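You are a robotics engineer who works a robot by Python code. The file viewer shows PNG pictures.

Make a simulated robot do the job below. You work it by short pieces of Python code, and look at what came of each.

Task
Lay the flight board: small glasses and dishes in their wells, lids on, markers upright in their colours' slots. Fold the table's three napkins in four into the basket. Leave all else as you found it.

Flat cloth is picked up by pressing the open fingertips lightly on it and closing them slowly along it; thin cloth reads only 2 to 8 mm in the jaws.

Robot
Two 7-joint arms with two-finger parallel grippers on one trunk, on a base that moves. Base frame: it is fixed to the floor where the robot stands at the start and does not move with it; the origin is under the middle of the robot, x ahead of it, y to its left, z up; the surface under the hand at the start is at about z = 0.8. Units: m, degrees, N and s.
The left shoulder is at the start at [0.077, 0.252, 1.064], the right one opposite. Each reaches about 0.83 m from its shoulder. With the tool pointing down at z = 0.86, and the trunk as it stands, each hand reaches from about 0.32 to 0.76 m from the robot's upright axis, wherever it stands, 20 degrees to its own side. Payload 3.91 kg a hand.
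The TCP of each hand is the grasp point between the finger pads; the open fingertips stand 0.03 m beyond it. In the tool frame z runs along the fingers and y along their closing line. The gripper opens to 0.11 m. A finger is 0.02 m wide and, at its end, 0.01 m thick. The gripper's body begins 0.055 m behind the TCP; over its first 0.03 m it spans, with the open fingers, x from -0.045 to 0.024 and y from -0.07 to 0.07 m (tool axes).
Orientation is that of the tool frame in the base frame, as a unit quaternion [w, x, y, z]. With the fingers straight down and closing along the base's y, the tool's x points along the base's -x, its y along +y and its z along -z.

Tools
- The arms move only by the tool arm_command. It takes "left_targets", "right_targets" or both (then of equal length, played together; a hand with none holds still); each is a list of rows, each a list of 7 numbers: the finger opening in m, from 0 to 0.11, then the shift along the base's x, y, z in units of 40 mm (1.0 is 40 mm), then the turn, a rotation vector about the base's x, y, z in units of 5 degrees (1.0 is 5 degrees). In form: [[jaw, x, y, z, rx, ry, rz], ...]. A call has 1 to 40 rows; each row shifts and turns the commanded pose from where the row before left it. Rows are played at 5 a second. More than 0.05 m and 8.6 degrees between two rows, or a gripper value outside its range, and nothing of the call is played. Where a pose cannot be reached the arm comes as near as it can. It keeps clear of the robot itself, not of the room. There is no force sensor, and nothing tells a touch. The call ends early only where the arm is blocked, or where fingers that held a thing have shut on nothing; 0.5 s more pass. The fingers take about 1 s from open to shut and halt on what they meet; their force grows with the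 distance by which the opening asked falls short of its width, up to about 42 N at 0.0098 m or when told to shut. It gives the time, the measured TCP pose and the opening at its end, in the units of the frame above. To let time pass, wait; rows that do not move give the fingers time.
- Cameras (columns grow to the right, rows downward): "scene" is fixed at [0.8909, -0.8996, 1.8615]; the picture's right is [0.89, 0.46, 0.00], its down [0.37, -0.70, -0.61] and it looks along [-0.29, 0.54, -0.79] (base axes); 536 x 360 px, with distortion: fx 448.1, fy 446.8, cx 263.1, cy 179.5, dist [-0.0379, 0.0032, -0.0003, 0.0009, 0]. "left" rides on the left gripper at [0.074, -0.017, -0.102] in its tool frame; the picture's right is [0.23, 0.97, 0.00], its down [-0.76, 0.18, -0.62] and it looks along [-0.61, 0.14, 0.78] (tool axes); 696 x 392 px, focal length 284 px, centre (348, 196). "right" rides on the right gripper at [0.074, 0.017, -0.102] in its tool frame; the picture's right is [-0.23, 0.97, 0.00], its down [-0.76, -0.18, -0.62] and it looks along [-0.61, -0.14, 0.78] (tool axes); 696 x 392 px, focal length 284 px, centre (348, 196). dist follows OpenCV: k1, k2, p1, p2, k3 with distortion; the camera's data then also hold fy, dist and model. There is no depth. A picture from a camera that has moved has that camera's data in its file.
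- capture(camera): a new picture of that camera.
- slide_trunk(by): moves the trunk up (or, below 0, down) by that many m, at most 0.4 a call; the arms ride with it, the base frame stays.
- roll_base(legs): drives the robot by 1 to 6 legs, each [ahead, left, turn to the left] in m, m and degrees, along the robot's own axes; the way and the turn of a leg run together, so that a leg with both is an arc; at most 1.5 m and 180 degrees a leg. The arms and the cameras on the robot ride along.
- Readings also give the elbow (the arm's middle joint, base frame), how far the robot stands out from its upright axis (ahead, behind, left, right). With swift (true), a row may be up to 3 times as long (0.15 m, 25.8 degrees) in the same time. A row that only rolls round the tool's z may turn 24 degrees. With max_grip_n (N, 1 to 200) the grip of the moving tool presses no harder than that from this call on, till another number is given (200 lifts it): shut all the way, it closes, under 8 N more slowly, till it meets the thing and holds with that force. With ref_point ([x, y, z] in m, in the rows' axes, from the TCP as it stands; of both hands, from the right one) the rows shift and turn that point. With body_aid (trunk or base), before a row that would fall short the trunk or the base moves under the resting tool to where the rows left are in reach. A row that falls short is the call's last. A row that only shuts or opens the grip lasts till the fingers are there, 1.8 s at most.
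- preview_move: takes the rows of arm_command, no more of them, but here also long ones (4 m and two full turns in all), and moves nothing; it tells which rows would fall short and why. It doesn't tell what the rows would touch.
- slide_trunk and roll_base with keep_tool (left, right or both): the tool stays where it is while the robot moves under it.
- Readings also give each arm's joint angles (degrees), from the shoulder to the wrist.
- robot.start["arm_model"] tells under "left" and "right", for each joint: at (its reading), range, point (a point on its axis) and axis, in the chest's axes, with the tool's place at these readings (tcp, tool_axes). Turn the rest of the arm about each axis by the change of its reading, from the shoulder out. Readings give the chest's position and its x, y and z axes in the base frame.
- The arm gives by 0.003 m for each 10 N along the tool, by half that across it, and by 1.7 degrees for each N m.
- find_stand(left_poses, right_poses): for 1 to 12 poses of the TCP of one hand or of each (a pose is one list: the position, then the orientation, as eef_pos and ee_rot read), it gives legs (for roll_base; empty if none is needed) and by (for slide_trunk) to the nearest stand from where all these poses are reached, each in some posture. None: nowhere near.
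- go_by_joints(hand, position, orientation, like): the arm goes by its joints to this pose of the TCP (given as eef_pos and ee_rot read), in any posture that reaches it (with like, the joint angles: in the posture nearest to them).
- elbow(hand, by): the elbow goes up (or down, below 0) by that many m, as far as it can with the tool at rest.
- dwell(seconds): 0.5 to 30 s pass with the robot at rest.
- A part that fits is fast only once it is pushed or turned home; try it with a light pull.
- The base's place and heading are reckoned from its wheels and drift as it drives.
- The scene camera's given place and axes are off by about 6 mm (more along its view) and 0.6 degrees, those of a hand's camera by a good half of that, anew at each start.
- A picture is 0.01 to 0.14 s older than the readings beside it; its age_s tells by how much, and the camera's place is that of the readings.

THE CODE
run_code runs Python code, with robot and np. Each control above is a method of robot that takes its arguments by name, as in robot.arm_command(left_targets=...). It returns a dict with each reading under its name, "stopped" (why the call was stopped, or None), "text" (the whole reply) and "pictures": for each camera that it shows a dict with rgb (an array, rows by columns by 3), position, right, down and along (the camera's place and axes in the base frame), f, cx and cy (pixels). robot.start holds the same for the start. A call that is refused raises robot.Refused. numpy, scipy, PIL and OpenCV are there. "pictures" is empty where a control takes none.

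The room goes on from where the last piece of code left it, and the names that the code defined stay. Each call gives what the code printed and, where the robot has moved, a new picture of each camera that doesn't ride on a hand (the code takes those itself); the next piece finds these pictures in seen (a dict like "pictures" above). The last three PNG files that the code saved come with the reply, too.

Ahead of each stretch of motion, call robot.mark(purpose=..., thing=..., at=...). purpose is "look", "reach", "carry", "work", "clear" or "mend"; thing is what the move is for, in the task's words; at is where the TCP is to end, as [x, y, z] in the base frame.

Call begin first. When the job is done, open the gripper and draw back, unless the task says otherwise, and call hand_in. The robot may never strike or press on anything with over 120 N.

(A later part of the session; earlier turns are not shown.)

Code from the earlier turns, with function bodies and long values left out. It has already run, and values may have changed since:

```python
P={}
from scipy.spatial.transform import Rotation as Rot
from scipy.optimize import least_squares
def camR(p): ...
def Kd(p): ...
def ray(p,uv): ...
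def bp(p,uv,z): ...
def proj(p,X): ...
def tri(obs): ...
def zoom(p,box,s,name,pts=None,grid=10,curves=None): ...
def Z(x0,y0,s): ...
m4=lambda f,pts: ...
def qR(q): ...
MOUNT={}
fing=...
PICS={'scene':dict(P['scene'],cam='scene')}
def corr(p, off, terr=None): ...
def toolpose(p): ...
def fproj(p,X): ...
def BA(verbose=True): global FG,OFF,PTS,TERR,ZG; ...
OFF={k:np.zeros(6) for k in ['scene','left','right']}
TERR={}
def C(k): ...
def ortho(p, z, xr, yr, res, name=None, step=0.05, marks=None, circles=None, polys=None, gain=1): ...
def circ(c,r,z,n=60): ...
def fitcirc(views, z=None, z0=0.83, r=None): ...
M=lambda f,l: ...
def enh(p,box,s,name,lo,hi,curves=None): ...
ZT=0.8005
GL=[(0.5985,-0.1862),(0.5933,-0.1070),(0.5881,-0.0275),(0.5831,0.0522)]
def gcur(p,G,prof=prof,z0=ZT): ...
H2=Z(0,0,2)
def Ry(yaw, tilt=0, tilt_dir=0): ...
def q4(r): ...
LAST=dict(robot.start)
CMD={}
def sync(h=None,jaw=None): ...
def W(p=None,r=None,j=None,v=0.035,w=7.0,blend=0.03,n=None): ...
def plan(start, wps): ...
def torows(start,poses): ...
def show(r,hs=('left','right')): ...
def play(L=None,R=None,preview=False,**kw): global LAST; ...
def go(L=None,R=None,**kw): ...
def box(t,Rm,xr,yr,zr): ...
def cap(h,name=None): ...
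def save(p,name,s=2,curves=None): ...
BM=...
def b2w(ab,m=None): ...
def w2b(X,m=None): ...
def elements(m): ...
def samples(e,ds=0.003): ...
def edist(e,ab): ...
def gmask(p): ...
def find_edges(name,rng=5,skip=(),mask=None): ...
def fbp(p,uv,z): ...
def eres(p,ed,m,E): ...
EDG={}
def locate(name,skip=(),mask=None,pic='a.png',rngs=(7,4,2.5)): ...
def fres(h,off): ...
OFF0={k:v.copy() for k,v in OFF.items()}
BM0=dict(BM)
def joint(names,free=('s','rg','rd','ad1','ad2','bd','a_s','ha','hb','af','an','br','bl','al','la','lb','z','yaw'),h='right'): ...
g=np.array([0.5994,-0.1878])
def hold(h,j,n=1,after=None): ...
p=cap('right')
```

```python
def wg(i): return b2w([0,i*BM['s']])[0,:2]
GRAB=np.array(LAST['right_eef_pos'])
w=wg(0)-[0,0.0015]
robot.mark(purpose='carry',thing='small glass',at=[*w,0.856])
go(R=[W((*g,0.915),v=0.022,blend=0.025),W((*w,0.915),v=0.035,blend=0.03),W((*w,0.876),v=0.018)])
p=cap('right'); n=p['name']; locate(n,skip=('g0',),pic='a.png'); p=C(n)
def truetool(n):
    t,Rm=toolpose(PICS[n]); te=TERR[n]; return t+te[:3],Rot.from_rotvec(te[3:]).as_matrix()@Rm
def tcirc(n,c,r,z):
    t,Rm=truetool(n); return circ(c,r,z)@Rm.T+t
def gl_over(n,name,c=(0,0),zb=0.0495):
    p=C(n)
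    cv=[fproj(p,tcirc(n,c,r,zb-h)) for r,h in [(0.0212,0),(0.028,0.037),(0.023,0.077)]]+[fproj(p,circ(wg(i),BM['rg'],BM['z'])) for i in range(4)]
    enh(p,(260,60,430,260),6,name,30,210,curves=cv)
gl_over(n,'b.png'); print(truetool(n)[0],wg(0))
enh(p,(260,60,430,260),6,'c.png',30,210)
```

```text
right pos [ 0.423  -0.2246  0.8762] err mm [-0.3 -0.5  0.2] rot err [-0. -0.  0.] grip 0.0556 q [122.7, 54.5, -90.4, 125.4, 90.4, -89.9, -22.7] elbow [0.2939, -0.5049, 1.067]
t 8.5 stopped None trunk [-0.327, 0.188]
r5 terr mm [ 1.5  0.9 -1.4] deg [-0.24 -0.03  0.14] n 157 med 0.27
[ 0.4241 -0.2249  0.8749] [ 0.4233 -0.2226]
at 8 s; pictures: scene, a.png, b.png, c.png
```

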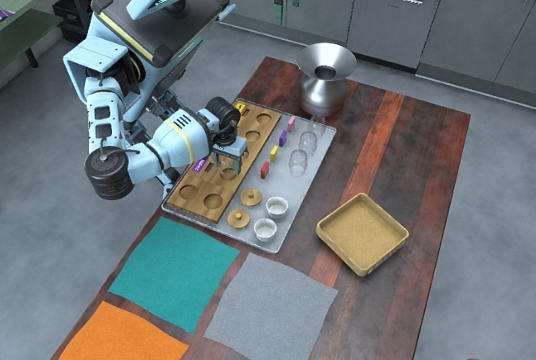

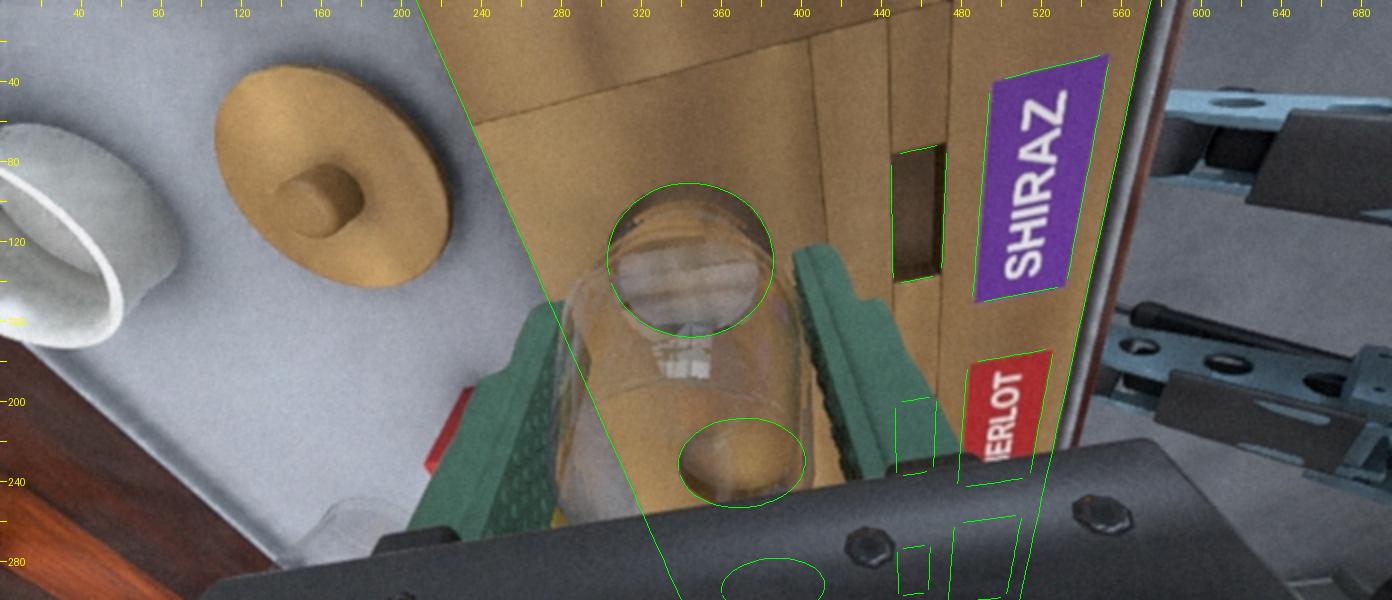

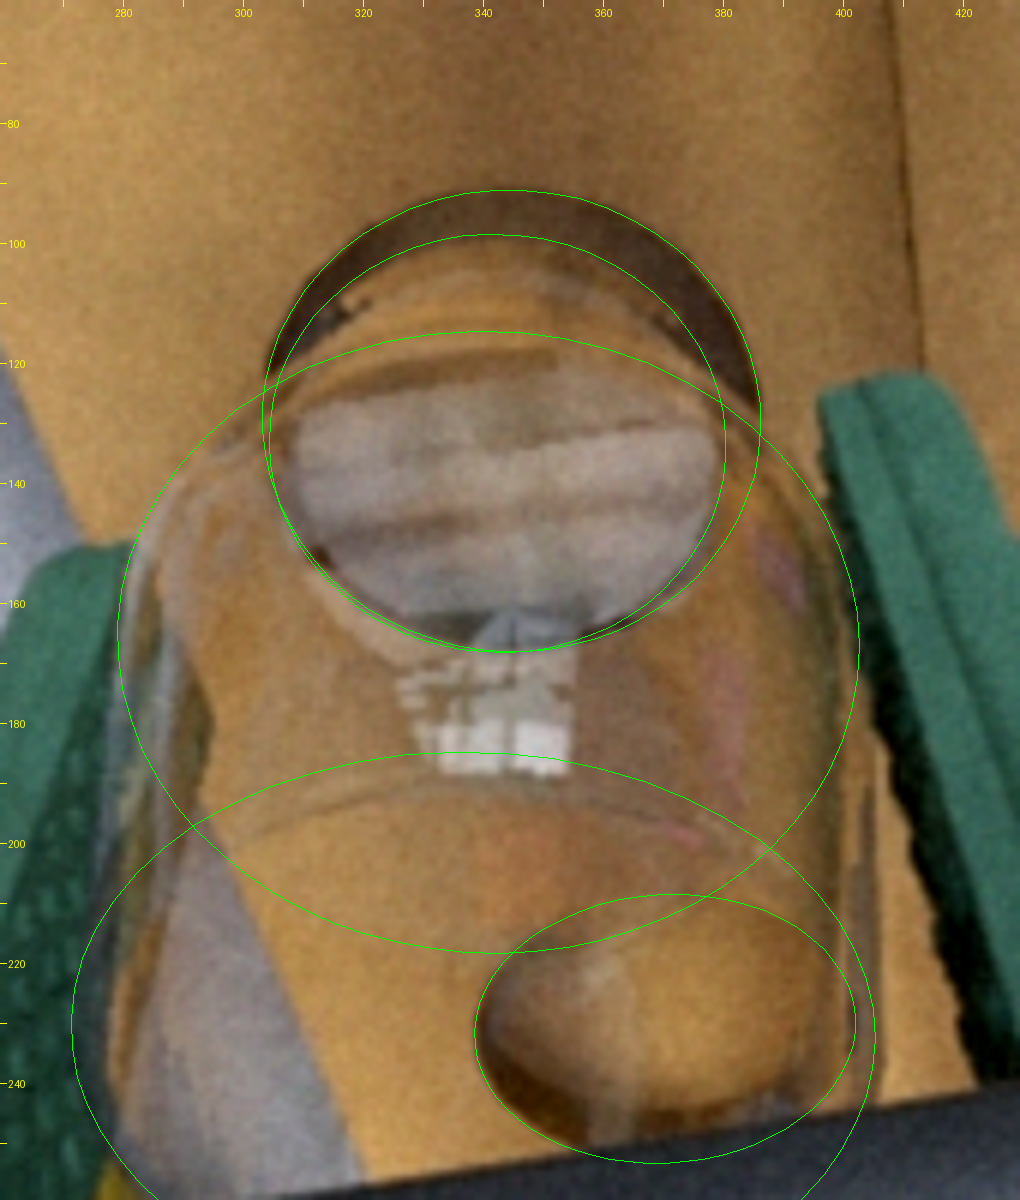

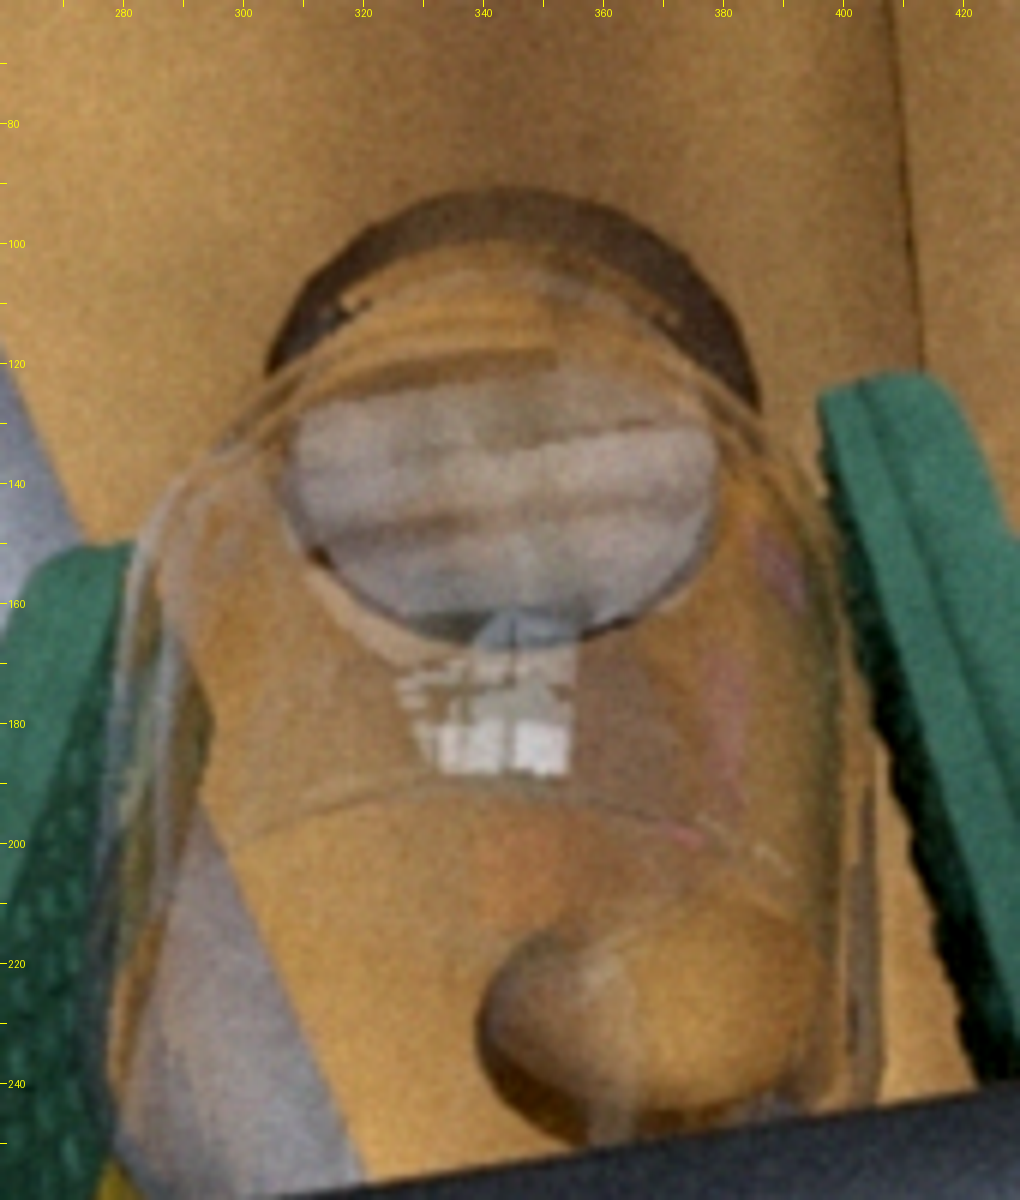

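```python
q=C('r1'); enh(q,(540,0,696,160),8,'a.png',20,200,curves=[fproj(q,circ(wg(i),BM['rg'],BM['z']-d)) for i in range(2) for d in (0,0.010)])
q=C('right'); enh(q,(480,0,696,130),7,'b.png',20,200,curves=[fproj(q,circ(wg(i),BM['rg'],BM['z']-d)) for i in range(3) for d in (0.010,)])
q=C('r5'); enh(q,(430,60,490,160),10,'c.png',10,150,curves=[fproj(q,b2w([(BM['a_s']+sa*BM['ha'],sb*BM['hb']) for sa,sb in [(1,1),(1,-1),(-1,-1),(-1,1),(1,1)]])-[0,0,d]) for d in (0,0.012)])
```

```text
at 8 s; pictures: a.png, b.png, c.png
```

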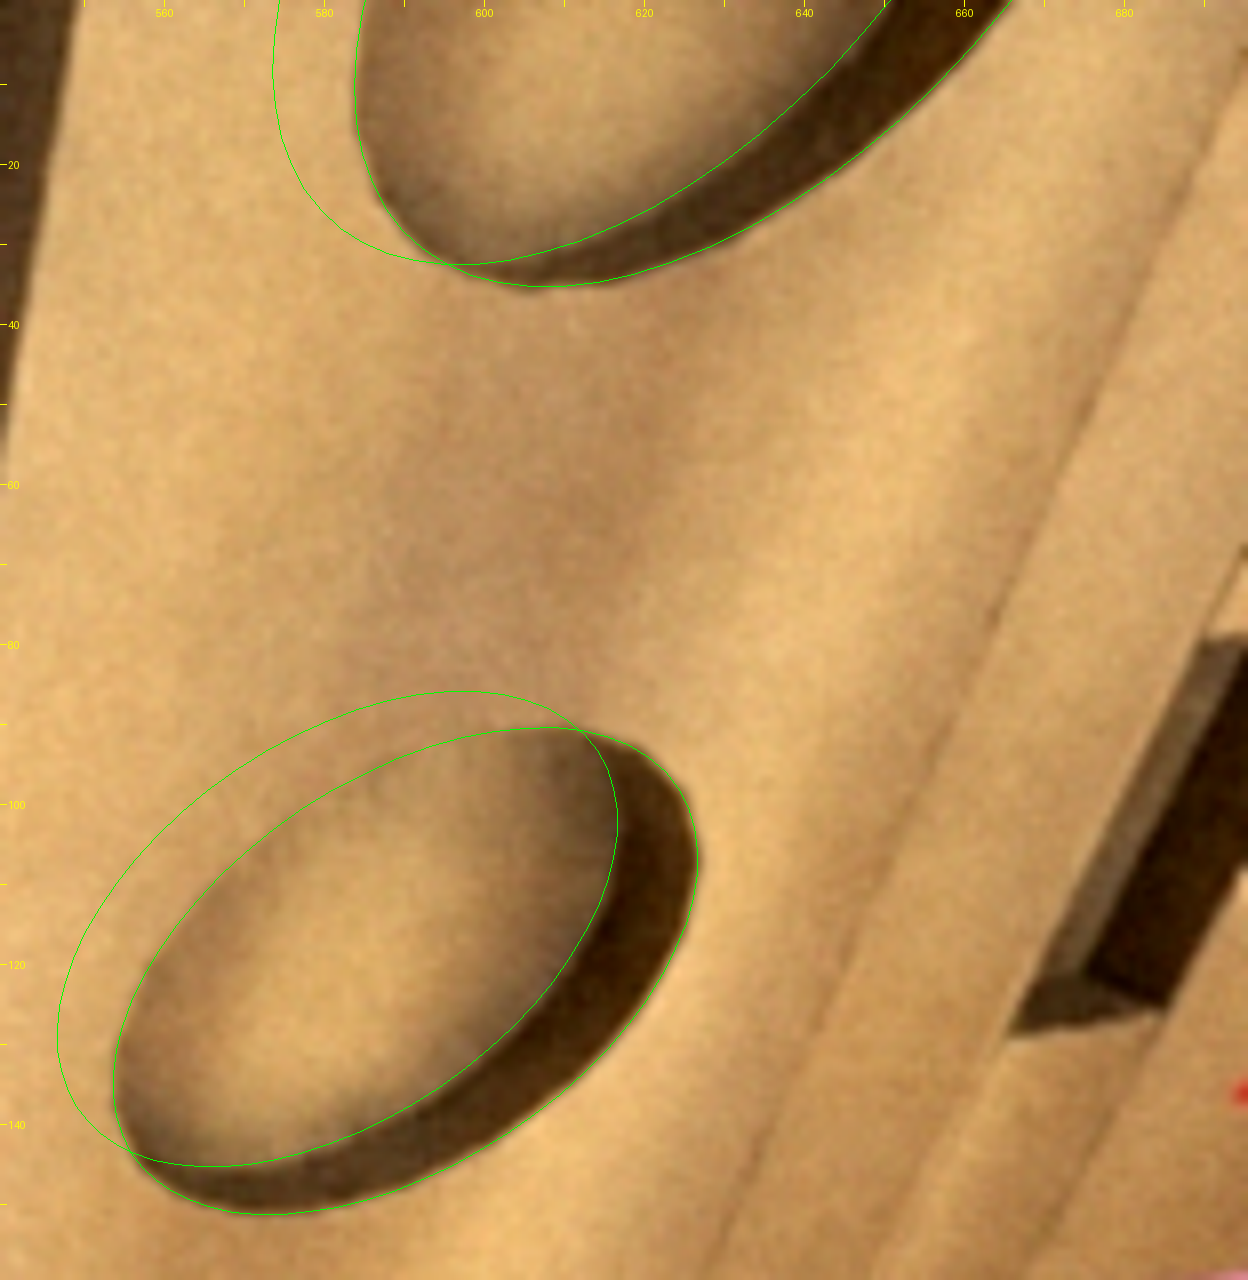

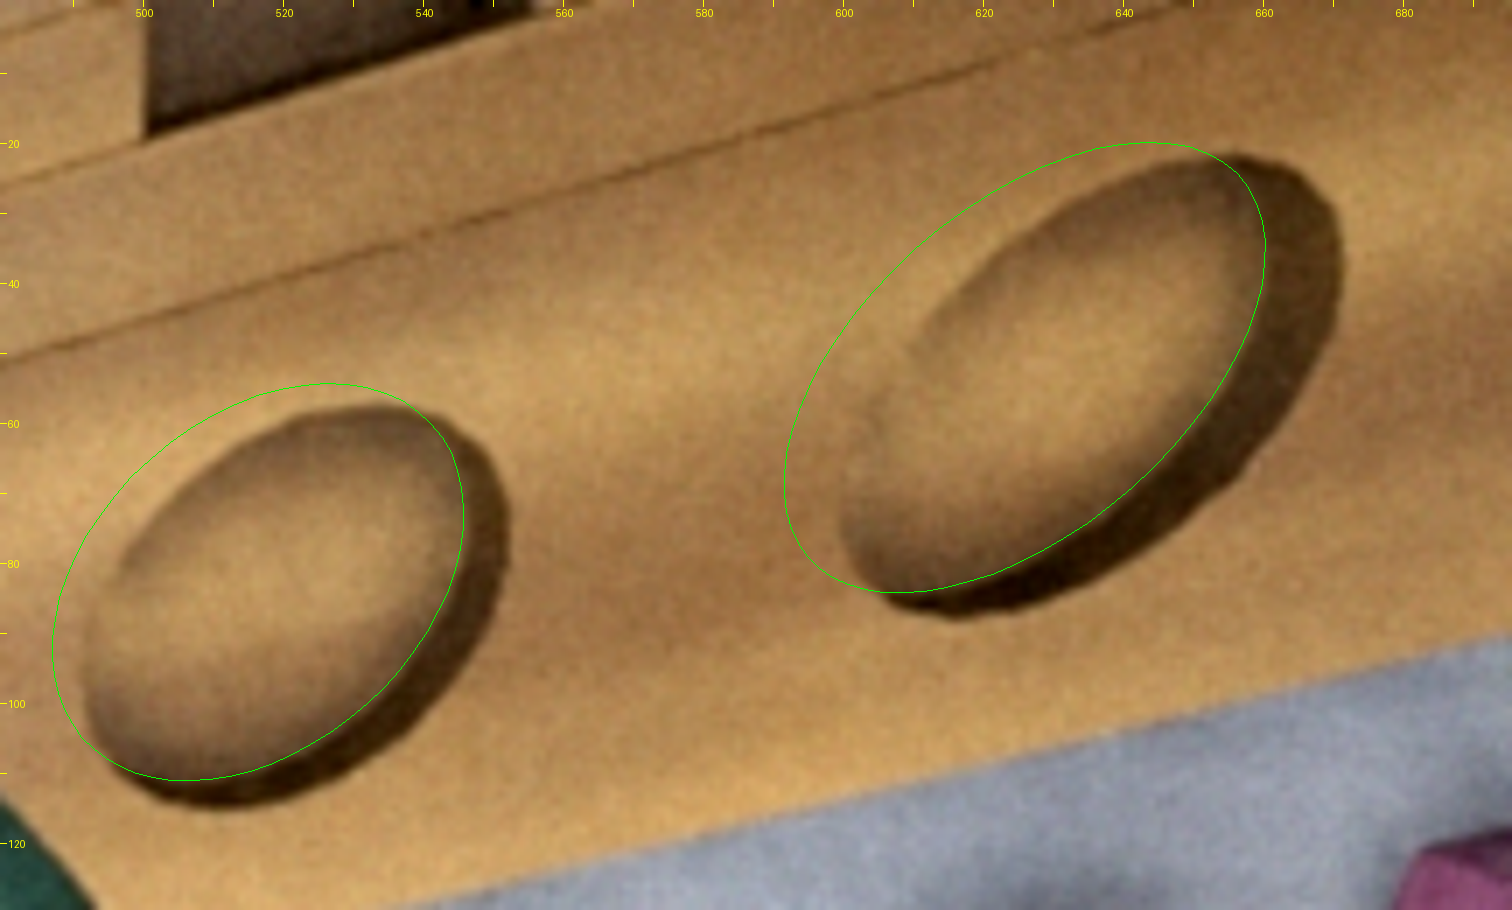

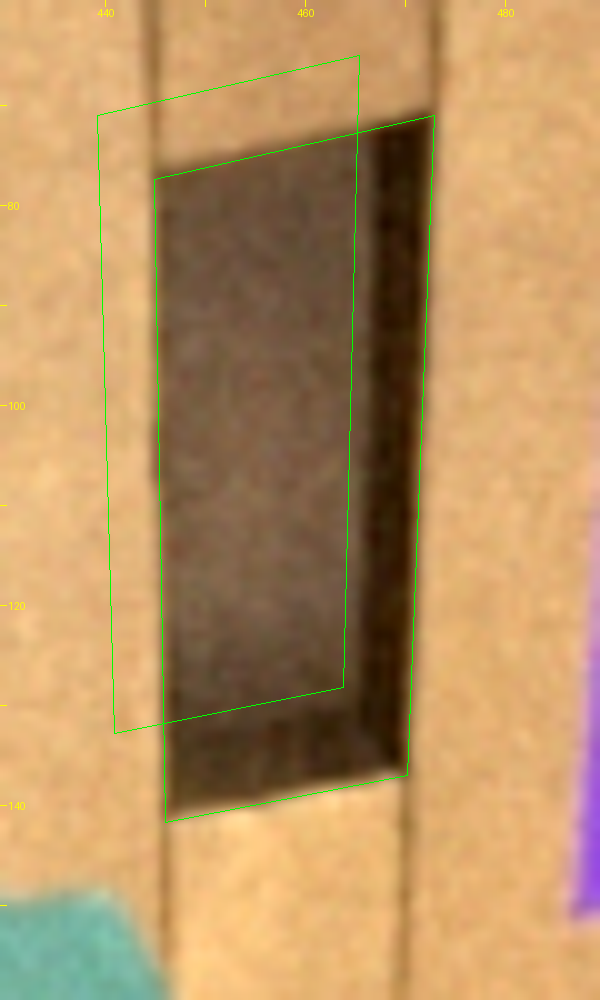

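```python
q=C('r1')
for uv in M(H2,[(1063,20),(1021,350)]):
    print([ (z,round(w2b(bp(q,uv,z))[0,0]-BM['af'],4)) for z in (0.802,0.8,0.798)])
t=CMD['right'][0].copy(); t[:2]+=[-0.0006,0.0013]
go(R=[W((*t[:2],0.869),v=0.008,blend=0),W((*t[:2],0.8562),v=0.005)])
p=cap('right'); n=p['name']; locate(n,skip=('g0',),pic=None); gl_over(n,'a.png'); print(truetool(n)[0],wg(0))
```

```text
[(0.802, np.float64(0.0024)), (0.8, np.float64(0.0014)), (0.798, np.float64(0.0004))]
[(0.802, np.float64(0.0002)), (0.8, np.float64(-0.0009)), (0.798, np.float64(-0.0019))]
right pos [ 0.4227 -0.2238  0.8587] err mm [ 0.  -1.   2.5] rot err [-0. -0.  0.] grip 0.0556 q [122.3, 54.2, -93.1, 125.3, 88.3, -87.5, -22.5] elbow [0.296, -0.5041, 1.063]
t 9.6 stopped None trunk [-0.327, 0.188]
r6 terr mm [ 1.6  0.7 -1.4] deg [-0.19 -0.08  0.09] n 132 med 0.28
[ 0.424  -0.2239  0.8575] [ 0.4233 -0.2226]
at 10 s; pictures: scene, a.png
```

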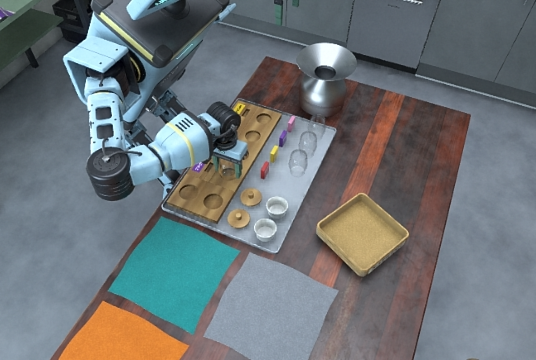

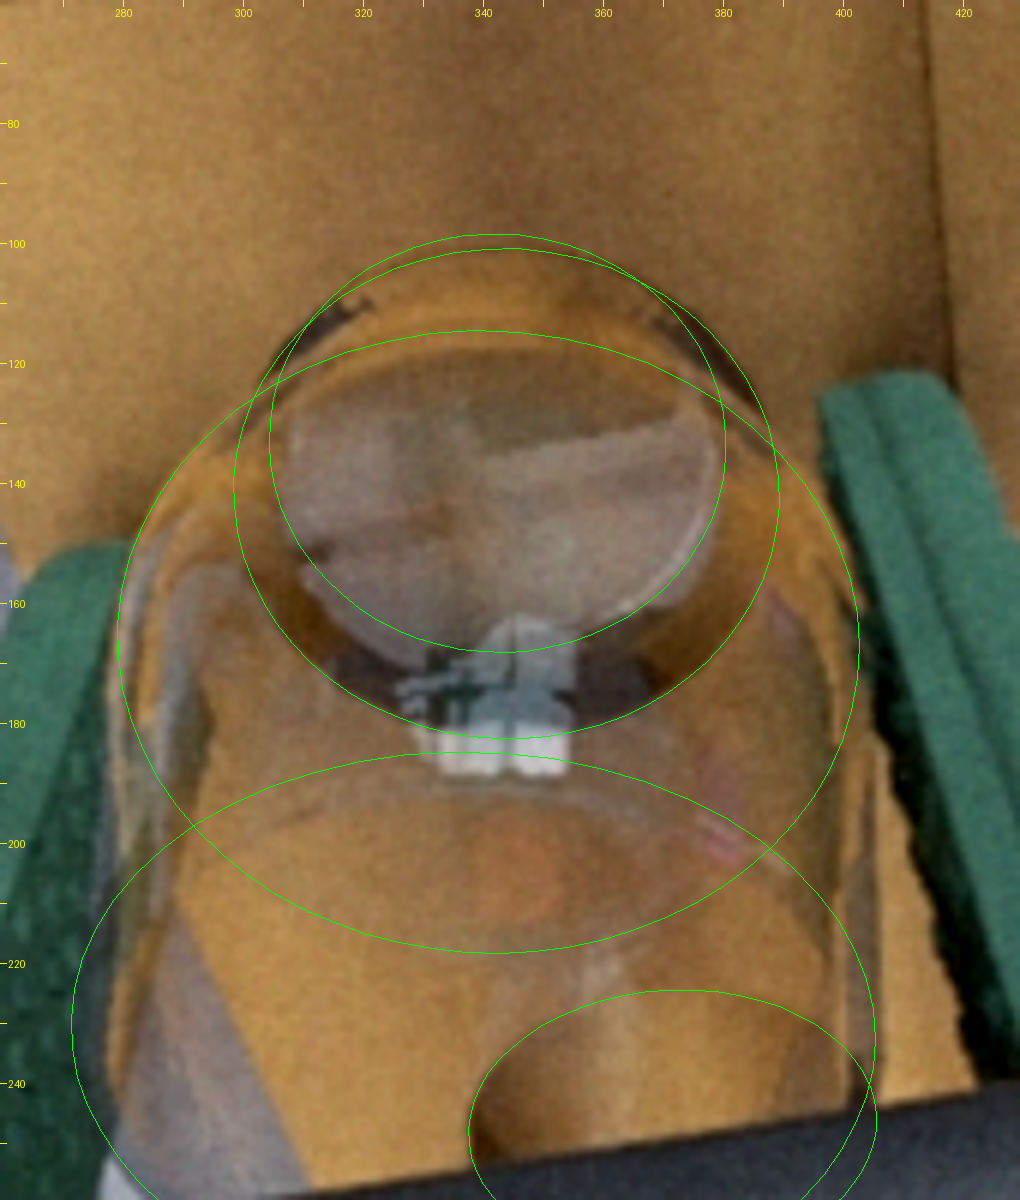

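```python
def seq(h,*parts):
    # parts: lists of waypoints, or numbers (grip-only row)
    out=[]; s=CMD[h]
    for a in parts:
        if isinstance(a,(int,float)): out.append((s[0],s[1],a))
        else: out+=plan(s,a)
        s=out[-1]
    return out
def here(h='right',dz=0): return CMD[h][0]+[0,0,dz]
robot.mark(purpose='clear',thing='small glass',at=list(here(dz=0.07)))
play(R=seq('right',0.072))
g=np.array(GL[1])+[0.0005,-0.0018]
robot.mark(purpose='reach',thing='small glass',at=[*g,0.85])
a=here()
go(R=[W((*a[:2],0.935),v=0.025,blend=0.015),W((*g,0.935),j=0.078,v=0.04,blend=0.015),W((*g,0.918),v=0.015)])
p=cap('right'); n=p['name']; locate(n,skip=('g0',),pic='a.png'); p=C(n)
enh(p,(280,50,400,190),8,'b.png',70,210,curves=gcur(p,GL[1:2],[(0.0212,0),(0.028,0.037),(0.023,0.078)],z0=0.799)); print(truetool(n)[0],GL[1])
```

```text
right pos [ 0.4229 -0.2237  0.8554] err mm [ 0.2 -0.9 -0.8] rot err [-0.   0.2  0. ] grip 0.0716 q [121.9, 54.2, -93.3, 125.3, 87.9, -87.3, -22.5] elbow [0.296, -0.5041, 1.0609]
t 10.2 stopped None trunk [-0.327, 0.188]
right pos [ 0.5941 -0.1094  0.9185] err mm [ 0.3 -0.6  0.5] rot err [-0.1  0.2  0. ] grip 0.0776 q [127.3, 21.2, -90.2, 76.7, 94.3, -92.9, -38.1] elbow [0.3972, -0.3448, 1.0919]
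t 12.7 stopped None trunk [-0.327, 0.188]
r7 terr mm [-0.7  1.6  0.2] deg [-0.01 -0.29 -0.06] n 181 med 0.22
[ 0.5931 -0.1085  0.9188] (0.5933, -0.107)
at 13 s; pictures: scene, a.png, b.png
```

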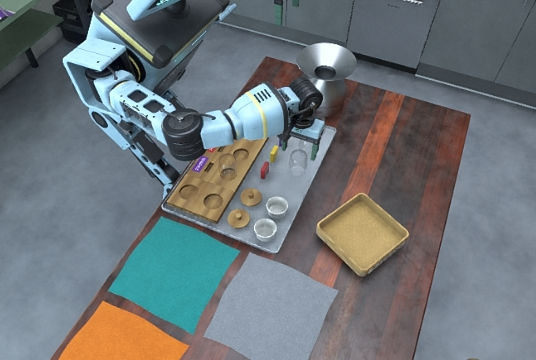

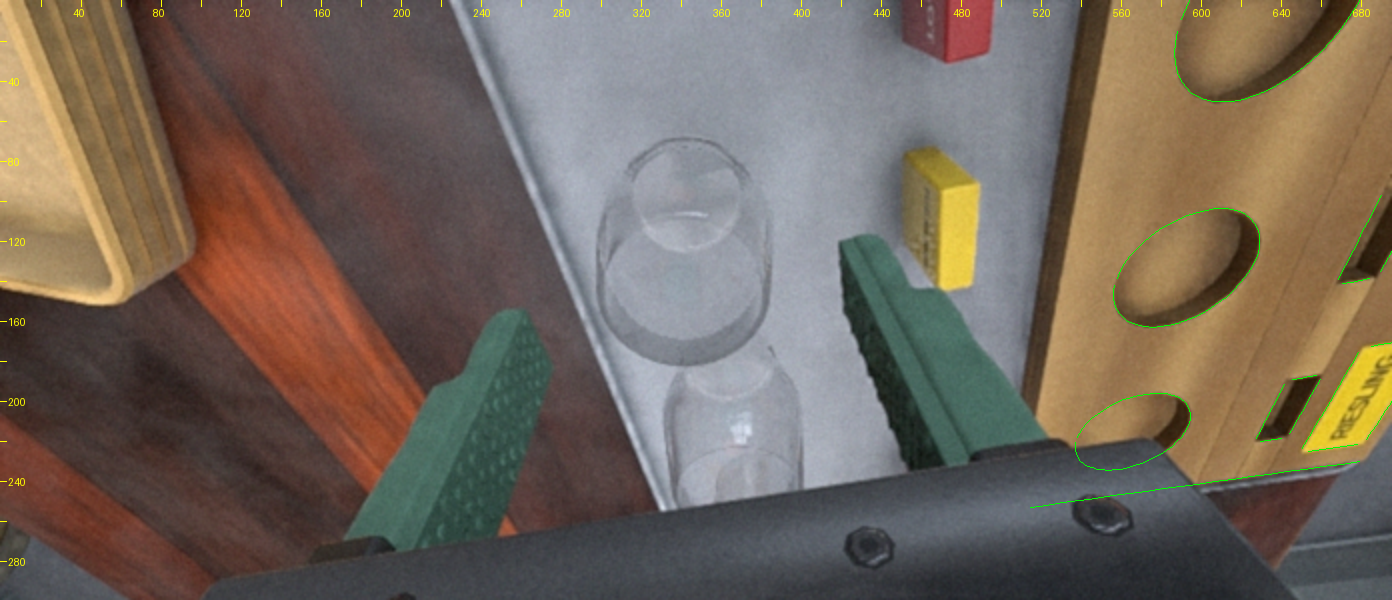

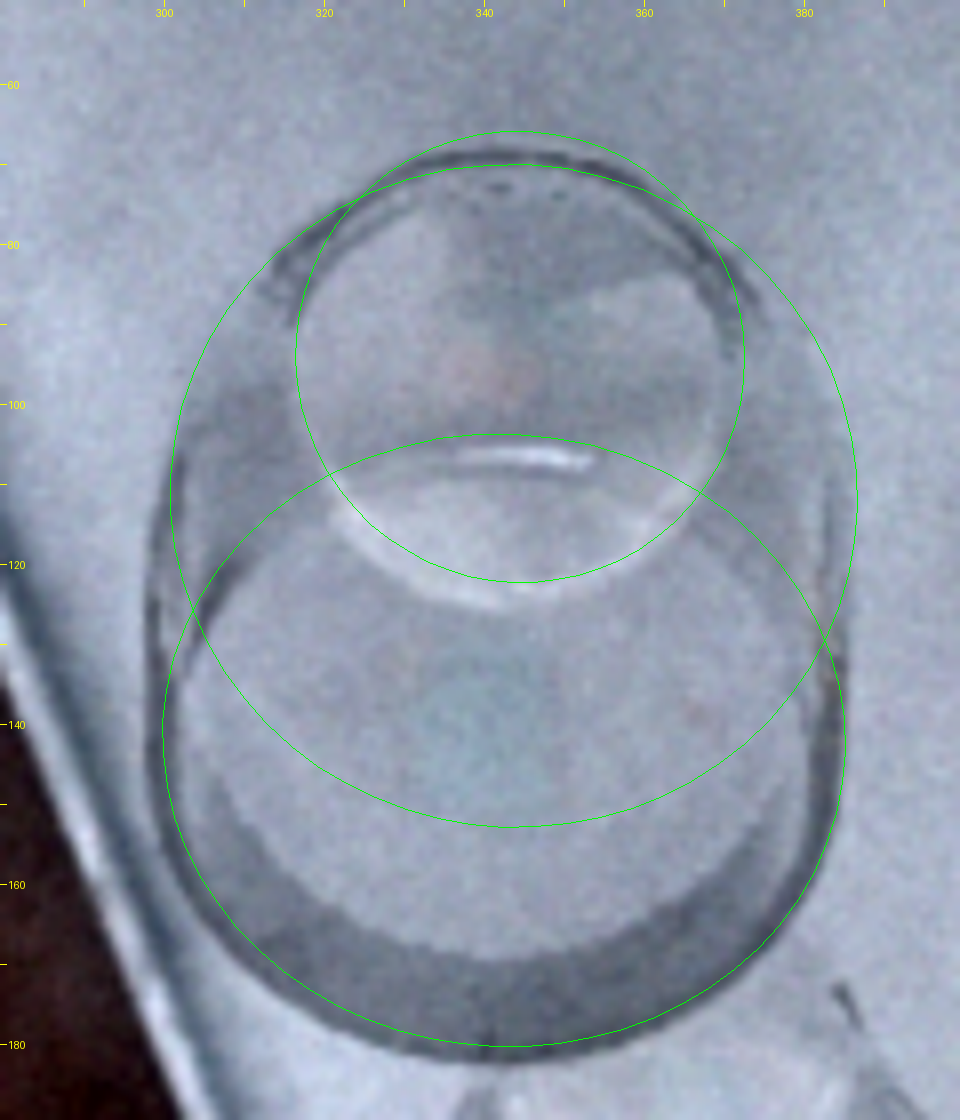

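```python
def glass_pick(g):
    play(R=seq('right',[W((*g,0.90),j=0.076,v=0.016),W((*g,0.850),j=0.070,v=0.016)],0.0),max_grip_n=10)
def glass_carry(i,w):
    robot.mark(purpose='carry',thing='small glass',at=[*w,0.858])
    a=here()
    go(R=[W((*a[:2],0.915),v=0.022,blend=0.025),W((*w,0.915),v=0.035,blend=0.03),W((*w,0.876),v=0.018)])
    p=cap('right'); n=p['name']; locate(n,skip=['g%d'%k for k in range(i+1)],pic='a.png'); gl_over(n,'b.png',zb=0.051)
    print('true',truetool(n)[0],'well',wg(i)); return n
glass_pick(here()[:2]+[0.0009,0.0027])
assert 0.052<LAST['right_grip_width']<0.058
n=glass_carry(1,wg(1)+[-0.001,0.0005])
```

```text
right pos [ 0.5955 -0.1065  0.85  ] err mm [ 0.8 -0.4  0. ] rot err [-0.1  0.1  0. ] grip 0.0556 q [120.8, 20.9, -91.9, 76.6, 89.3, -87.6, -38.0] elbow [0.3981, -0.3431, 1.0539]
t 15.6 stopped None trunk [-0.327, 0.188]
STOPPED t: 17.3
left_eef_pos: [0.3704, 0.2605, 1.0898]
left_ee_rot: [-0.005, -0.001, 1.0, 0.002]
left_grip_width: 0.11
left_joint angles: [154.6, 58.4, -85.5, 121.4, -57.1, 107.7, -110.9]
left_elbow: [0.244, 0.5202, 1.1731]
right_eef_pos: [0.5143, -0.1208, 0.915]
right_ee_rot: [-0.001, 0.729, -0.685, 0.001]
right_grip_width: 0.0412
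right_joint angles: [127.3, 30.9, -89.6, 100.0, 94.7, -92.1, -24.4]
right_elbow: [0.3761, -0.397, 1.0911]
right joints allow a turn about the tool's z of: [200.0, -140.0]
trunk travel left (down, up): [-0.327, 0.188]
robot x, y, heading: [0.0032, -0.0017, 0.1]
stands out: [0.57, 0.31, 0.59, 0.46]
chest position: [0.0602, 0.0, 1.0742]
chest axes: [[0.8463, 0.0, -0.5326], [0.0, 1.0, -0.0001], [0.5326, 0.0001, 0.8463]]
stopped in row 6 (right hand): the held thing left the tool; the commanded pose is now the measured one
right pos [ 0.5143 -0.1208  0.915 ] err mm [97.4 16.4 39. ] rot err [ 0.  -0.2 -0.1] grip 0.0412 q [127.3, 30.9, -89.6, 100.0, 94.7, -92.1, -24.4] elbow [0.3761, -0.397, 1.0911]
t 17.3 stopped stopped in row 6 (right hand): the held thing left the tool; the commanded pose is now the measured one trunk [-0.327, 0.188]
r8 terr mm [ 0.1  2.  -0.8] deg [-0.08 -0.17  0.02] n 221 med 0.23
true [ 0.5137 -0.1198  0.9143] well [ 0.4179 -0.1377]
at 17 s; pictures: scene, a.png, b.png
```

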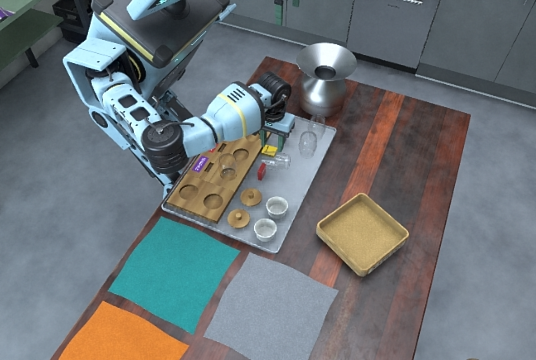

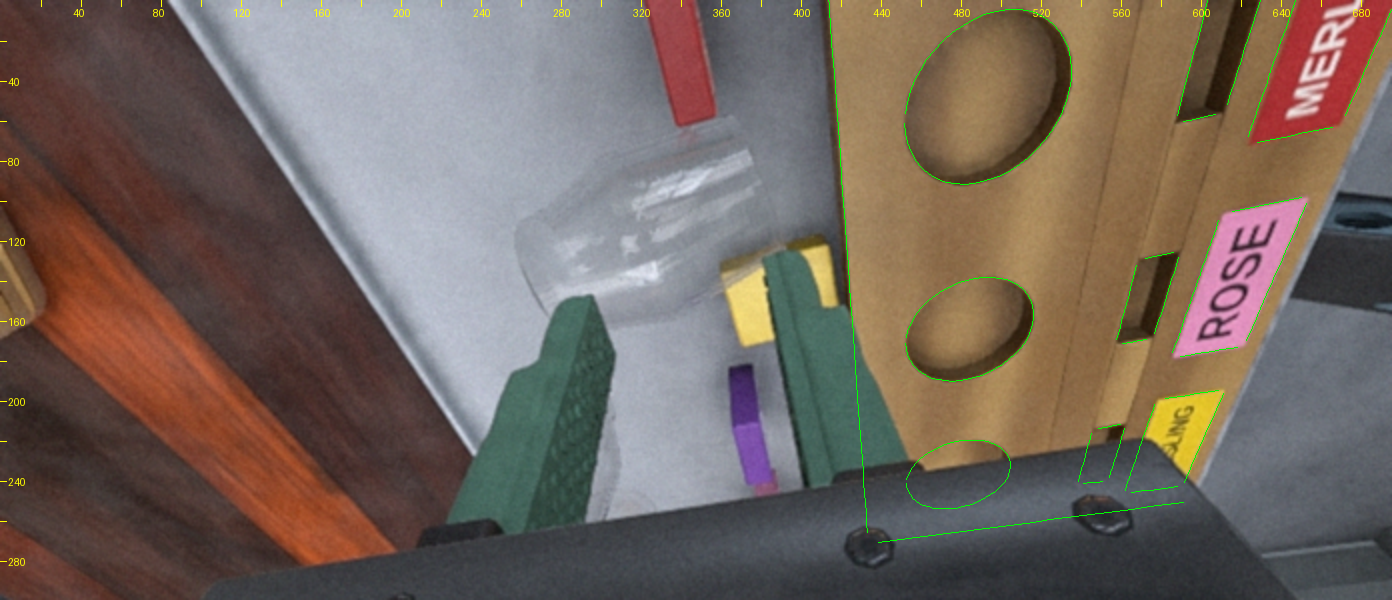

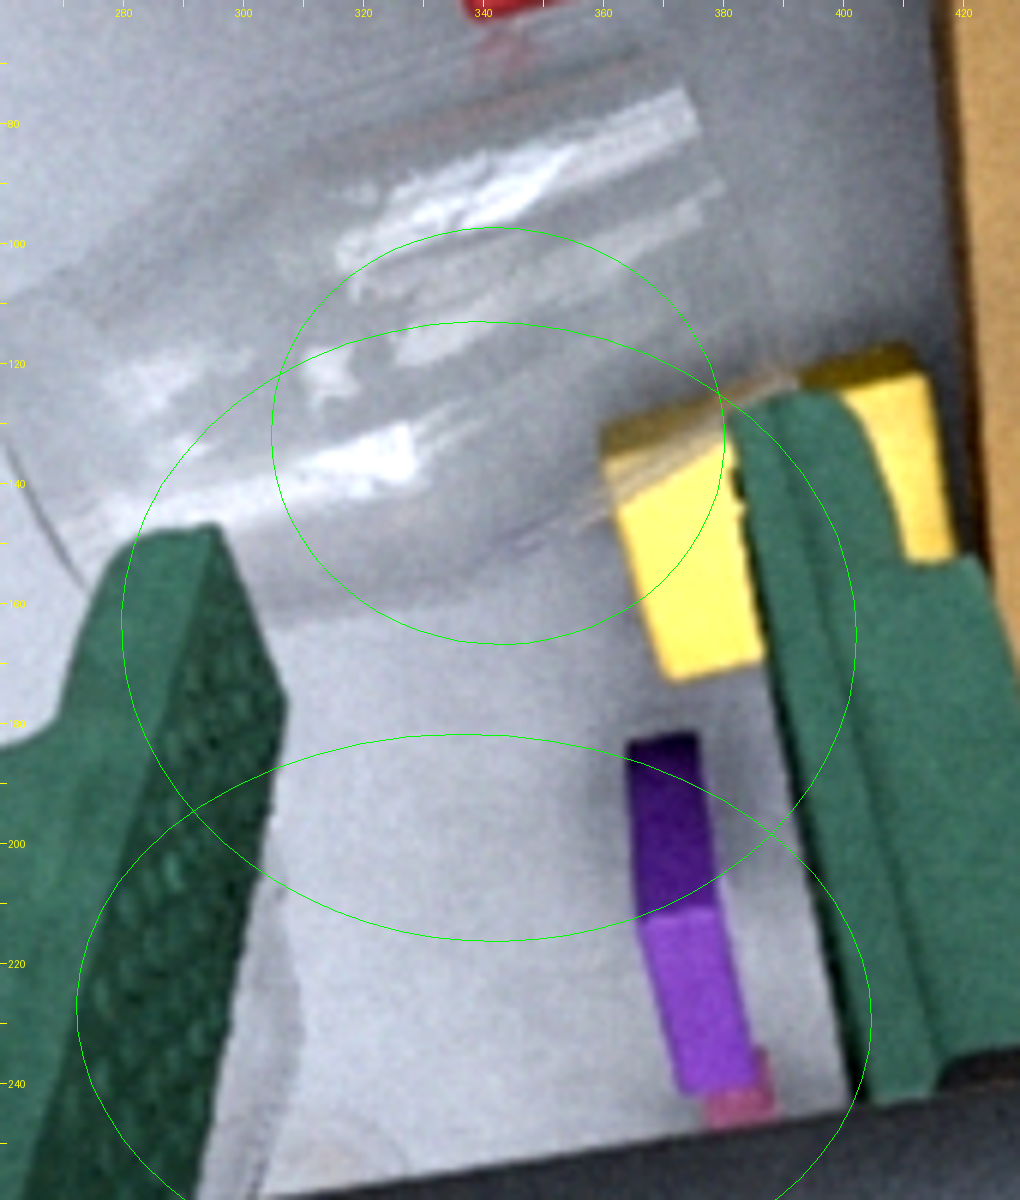

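```python
sync('right'); CMD['right'][2]=0.041
pr=cap('right'); nr=pr['name']; locate(nr,skip=['g0'],pic=None); pr=C(nr)
pl=cap('left'); nl=pl['name']; ps=cap('scene')
enh(pr,(240,0,440,200),7,'a.png',80,230)
enh(pl,(0,50,200,200),7,'b.png',50,190)
enh(ps,(245,125,325,195),14,'c.png',60,230)
print(robot.capture(camera='right')['text'])
```

```text
r9 terr mm [-0.2  1.8 -0.9] deg [-0.05 -0.23 -0.02] n 279 med 0.24
taken
at 20 s; pictures: a.png, b.png, c.png
```

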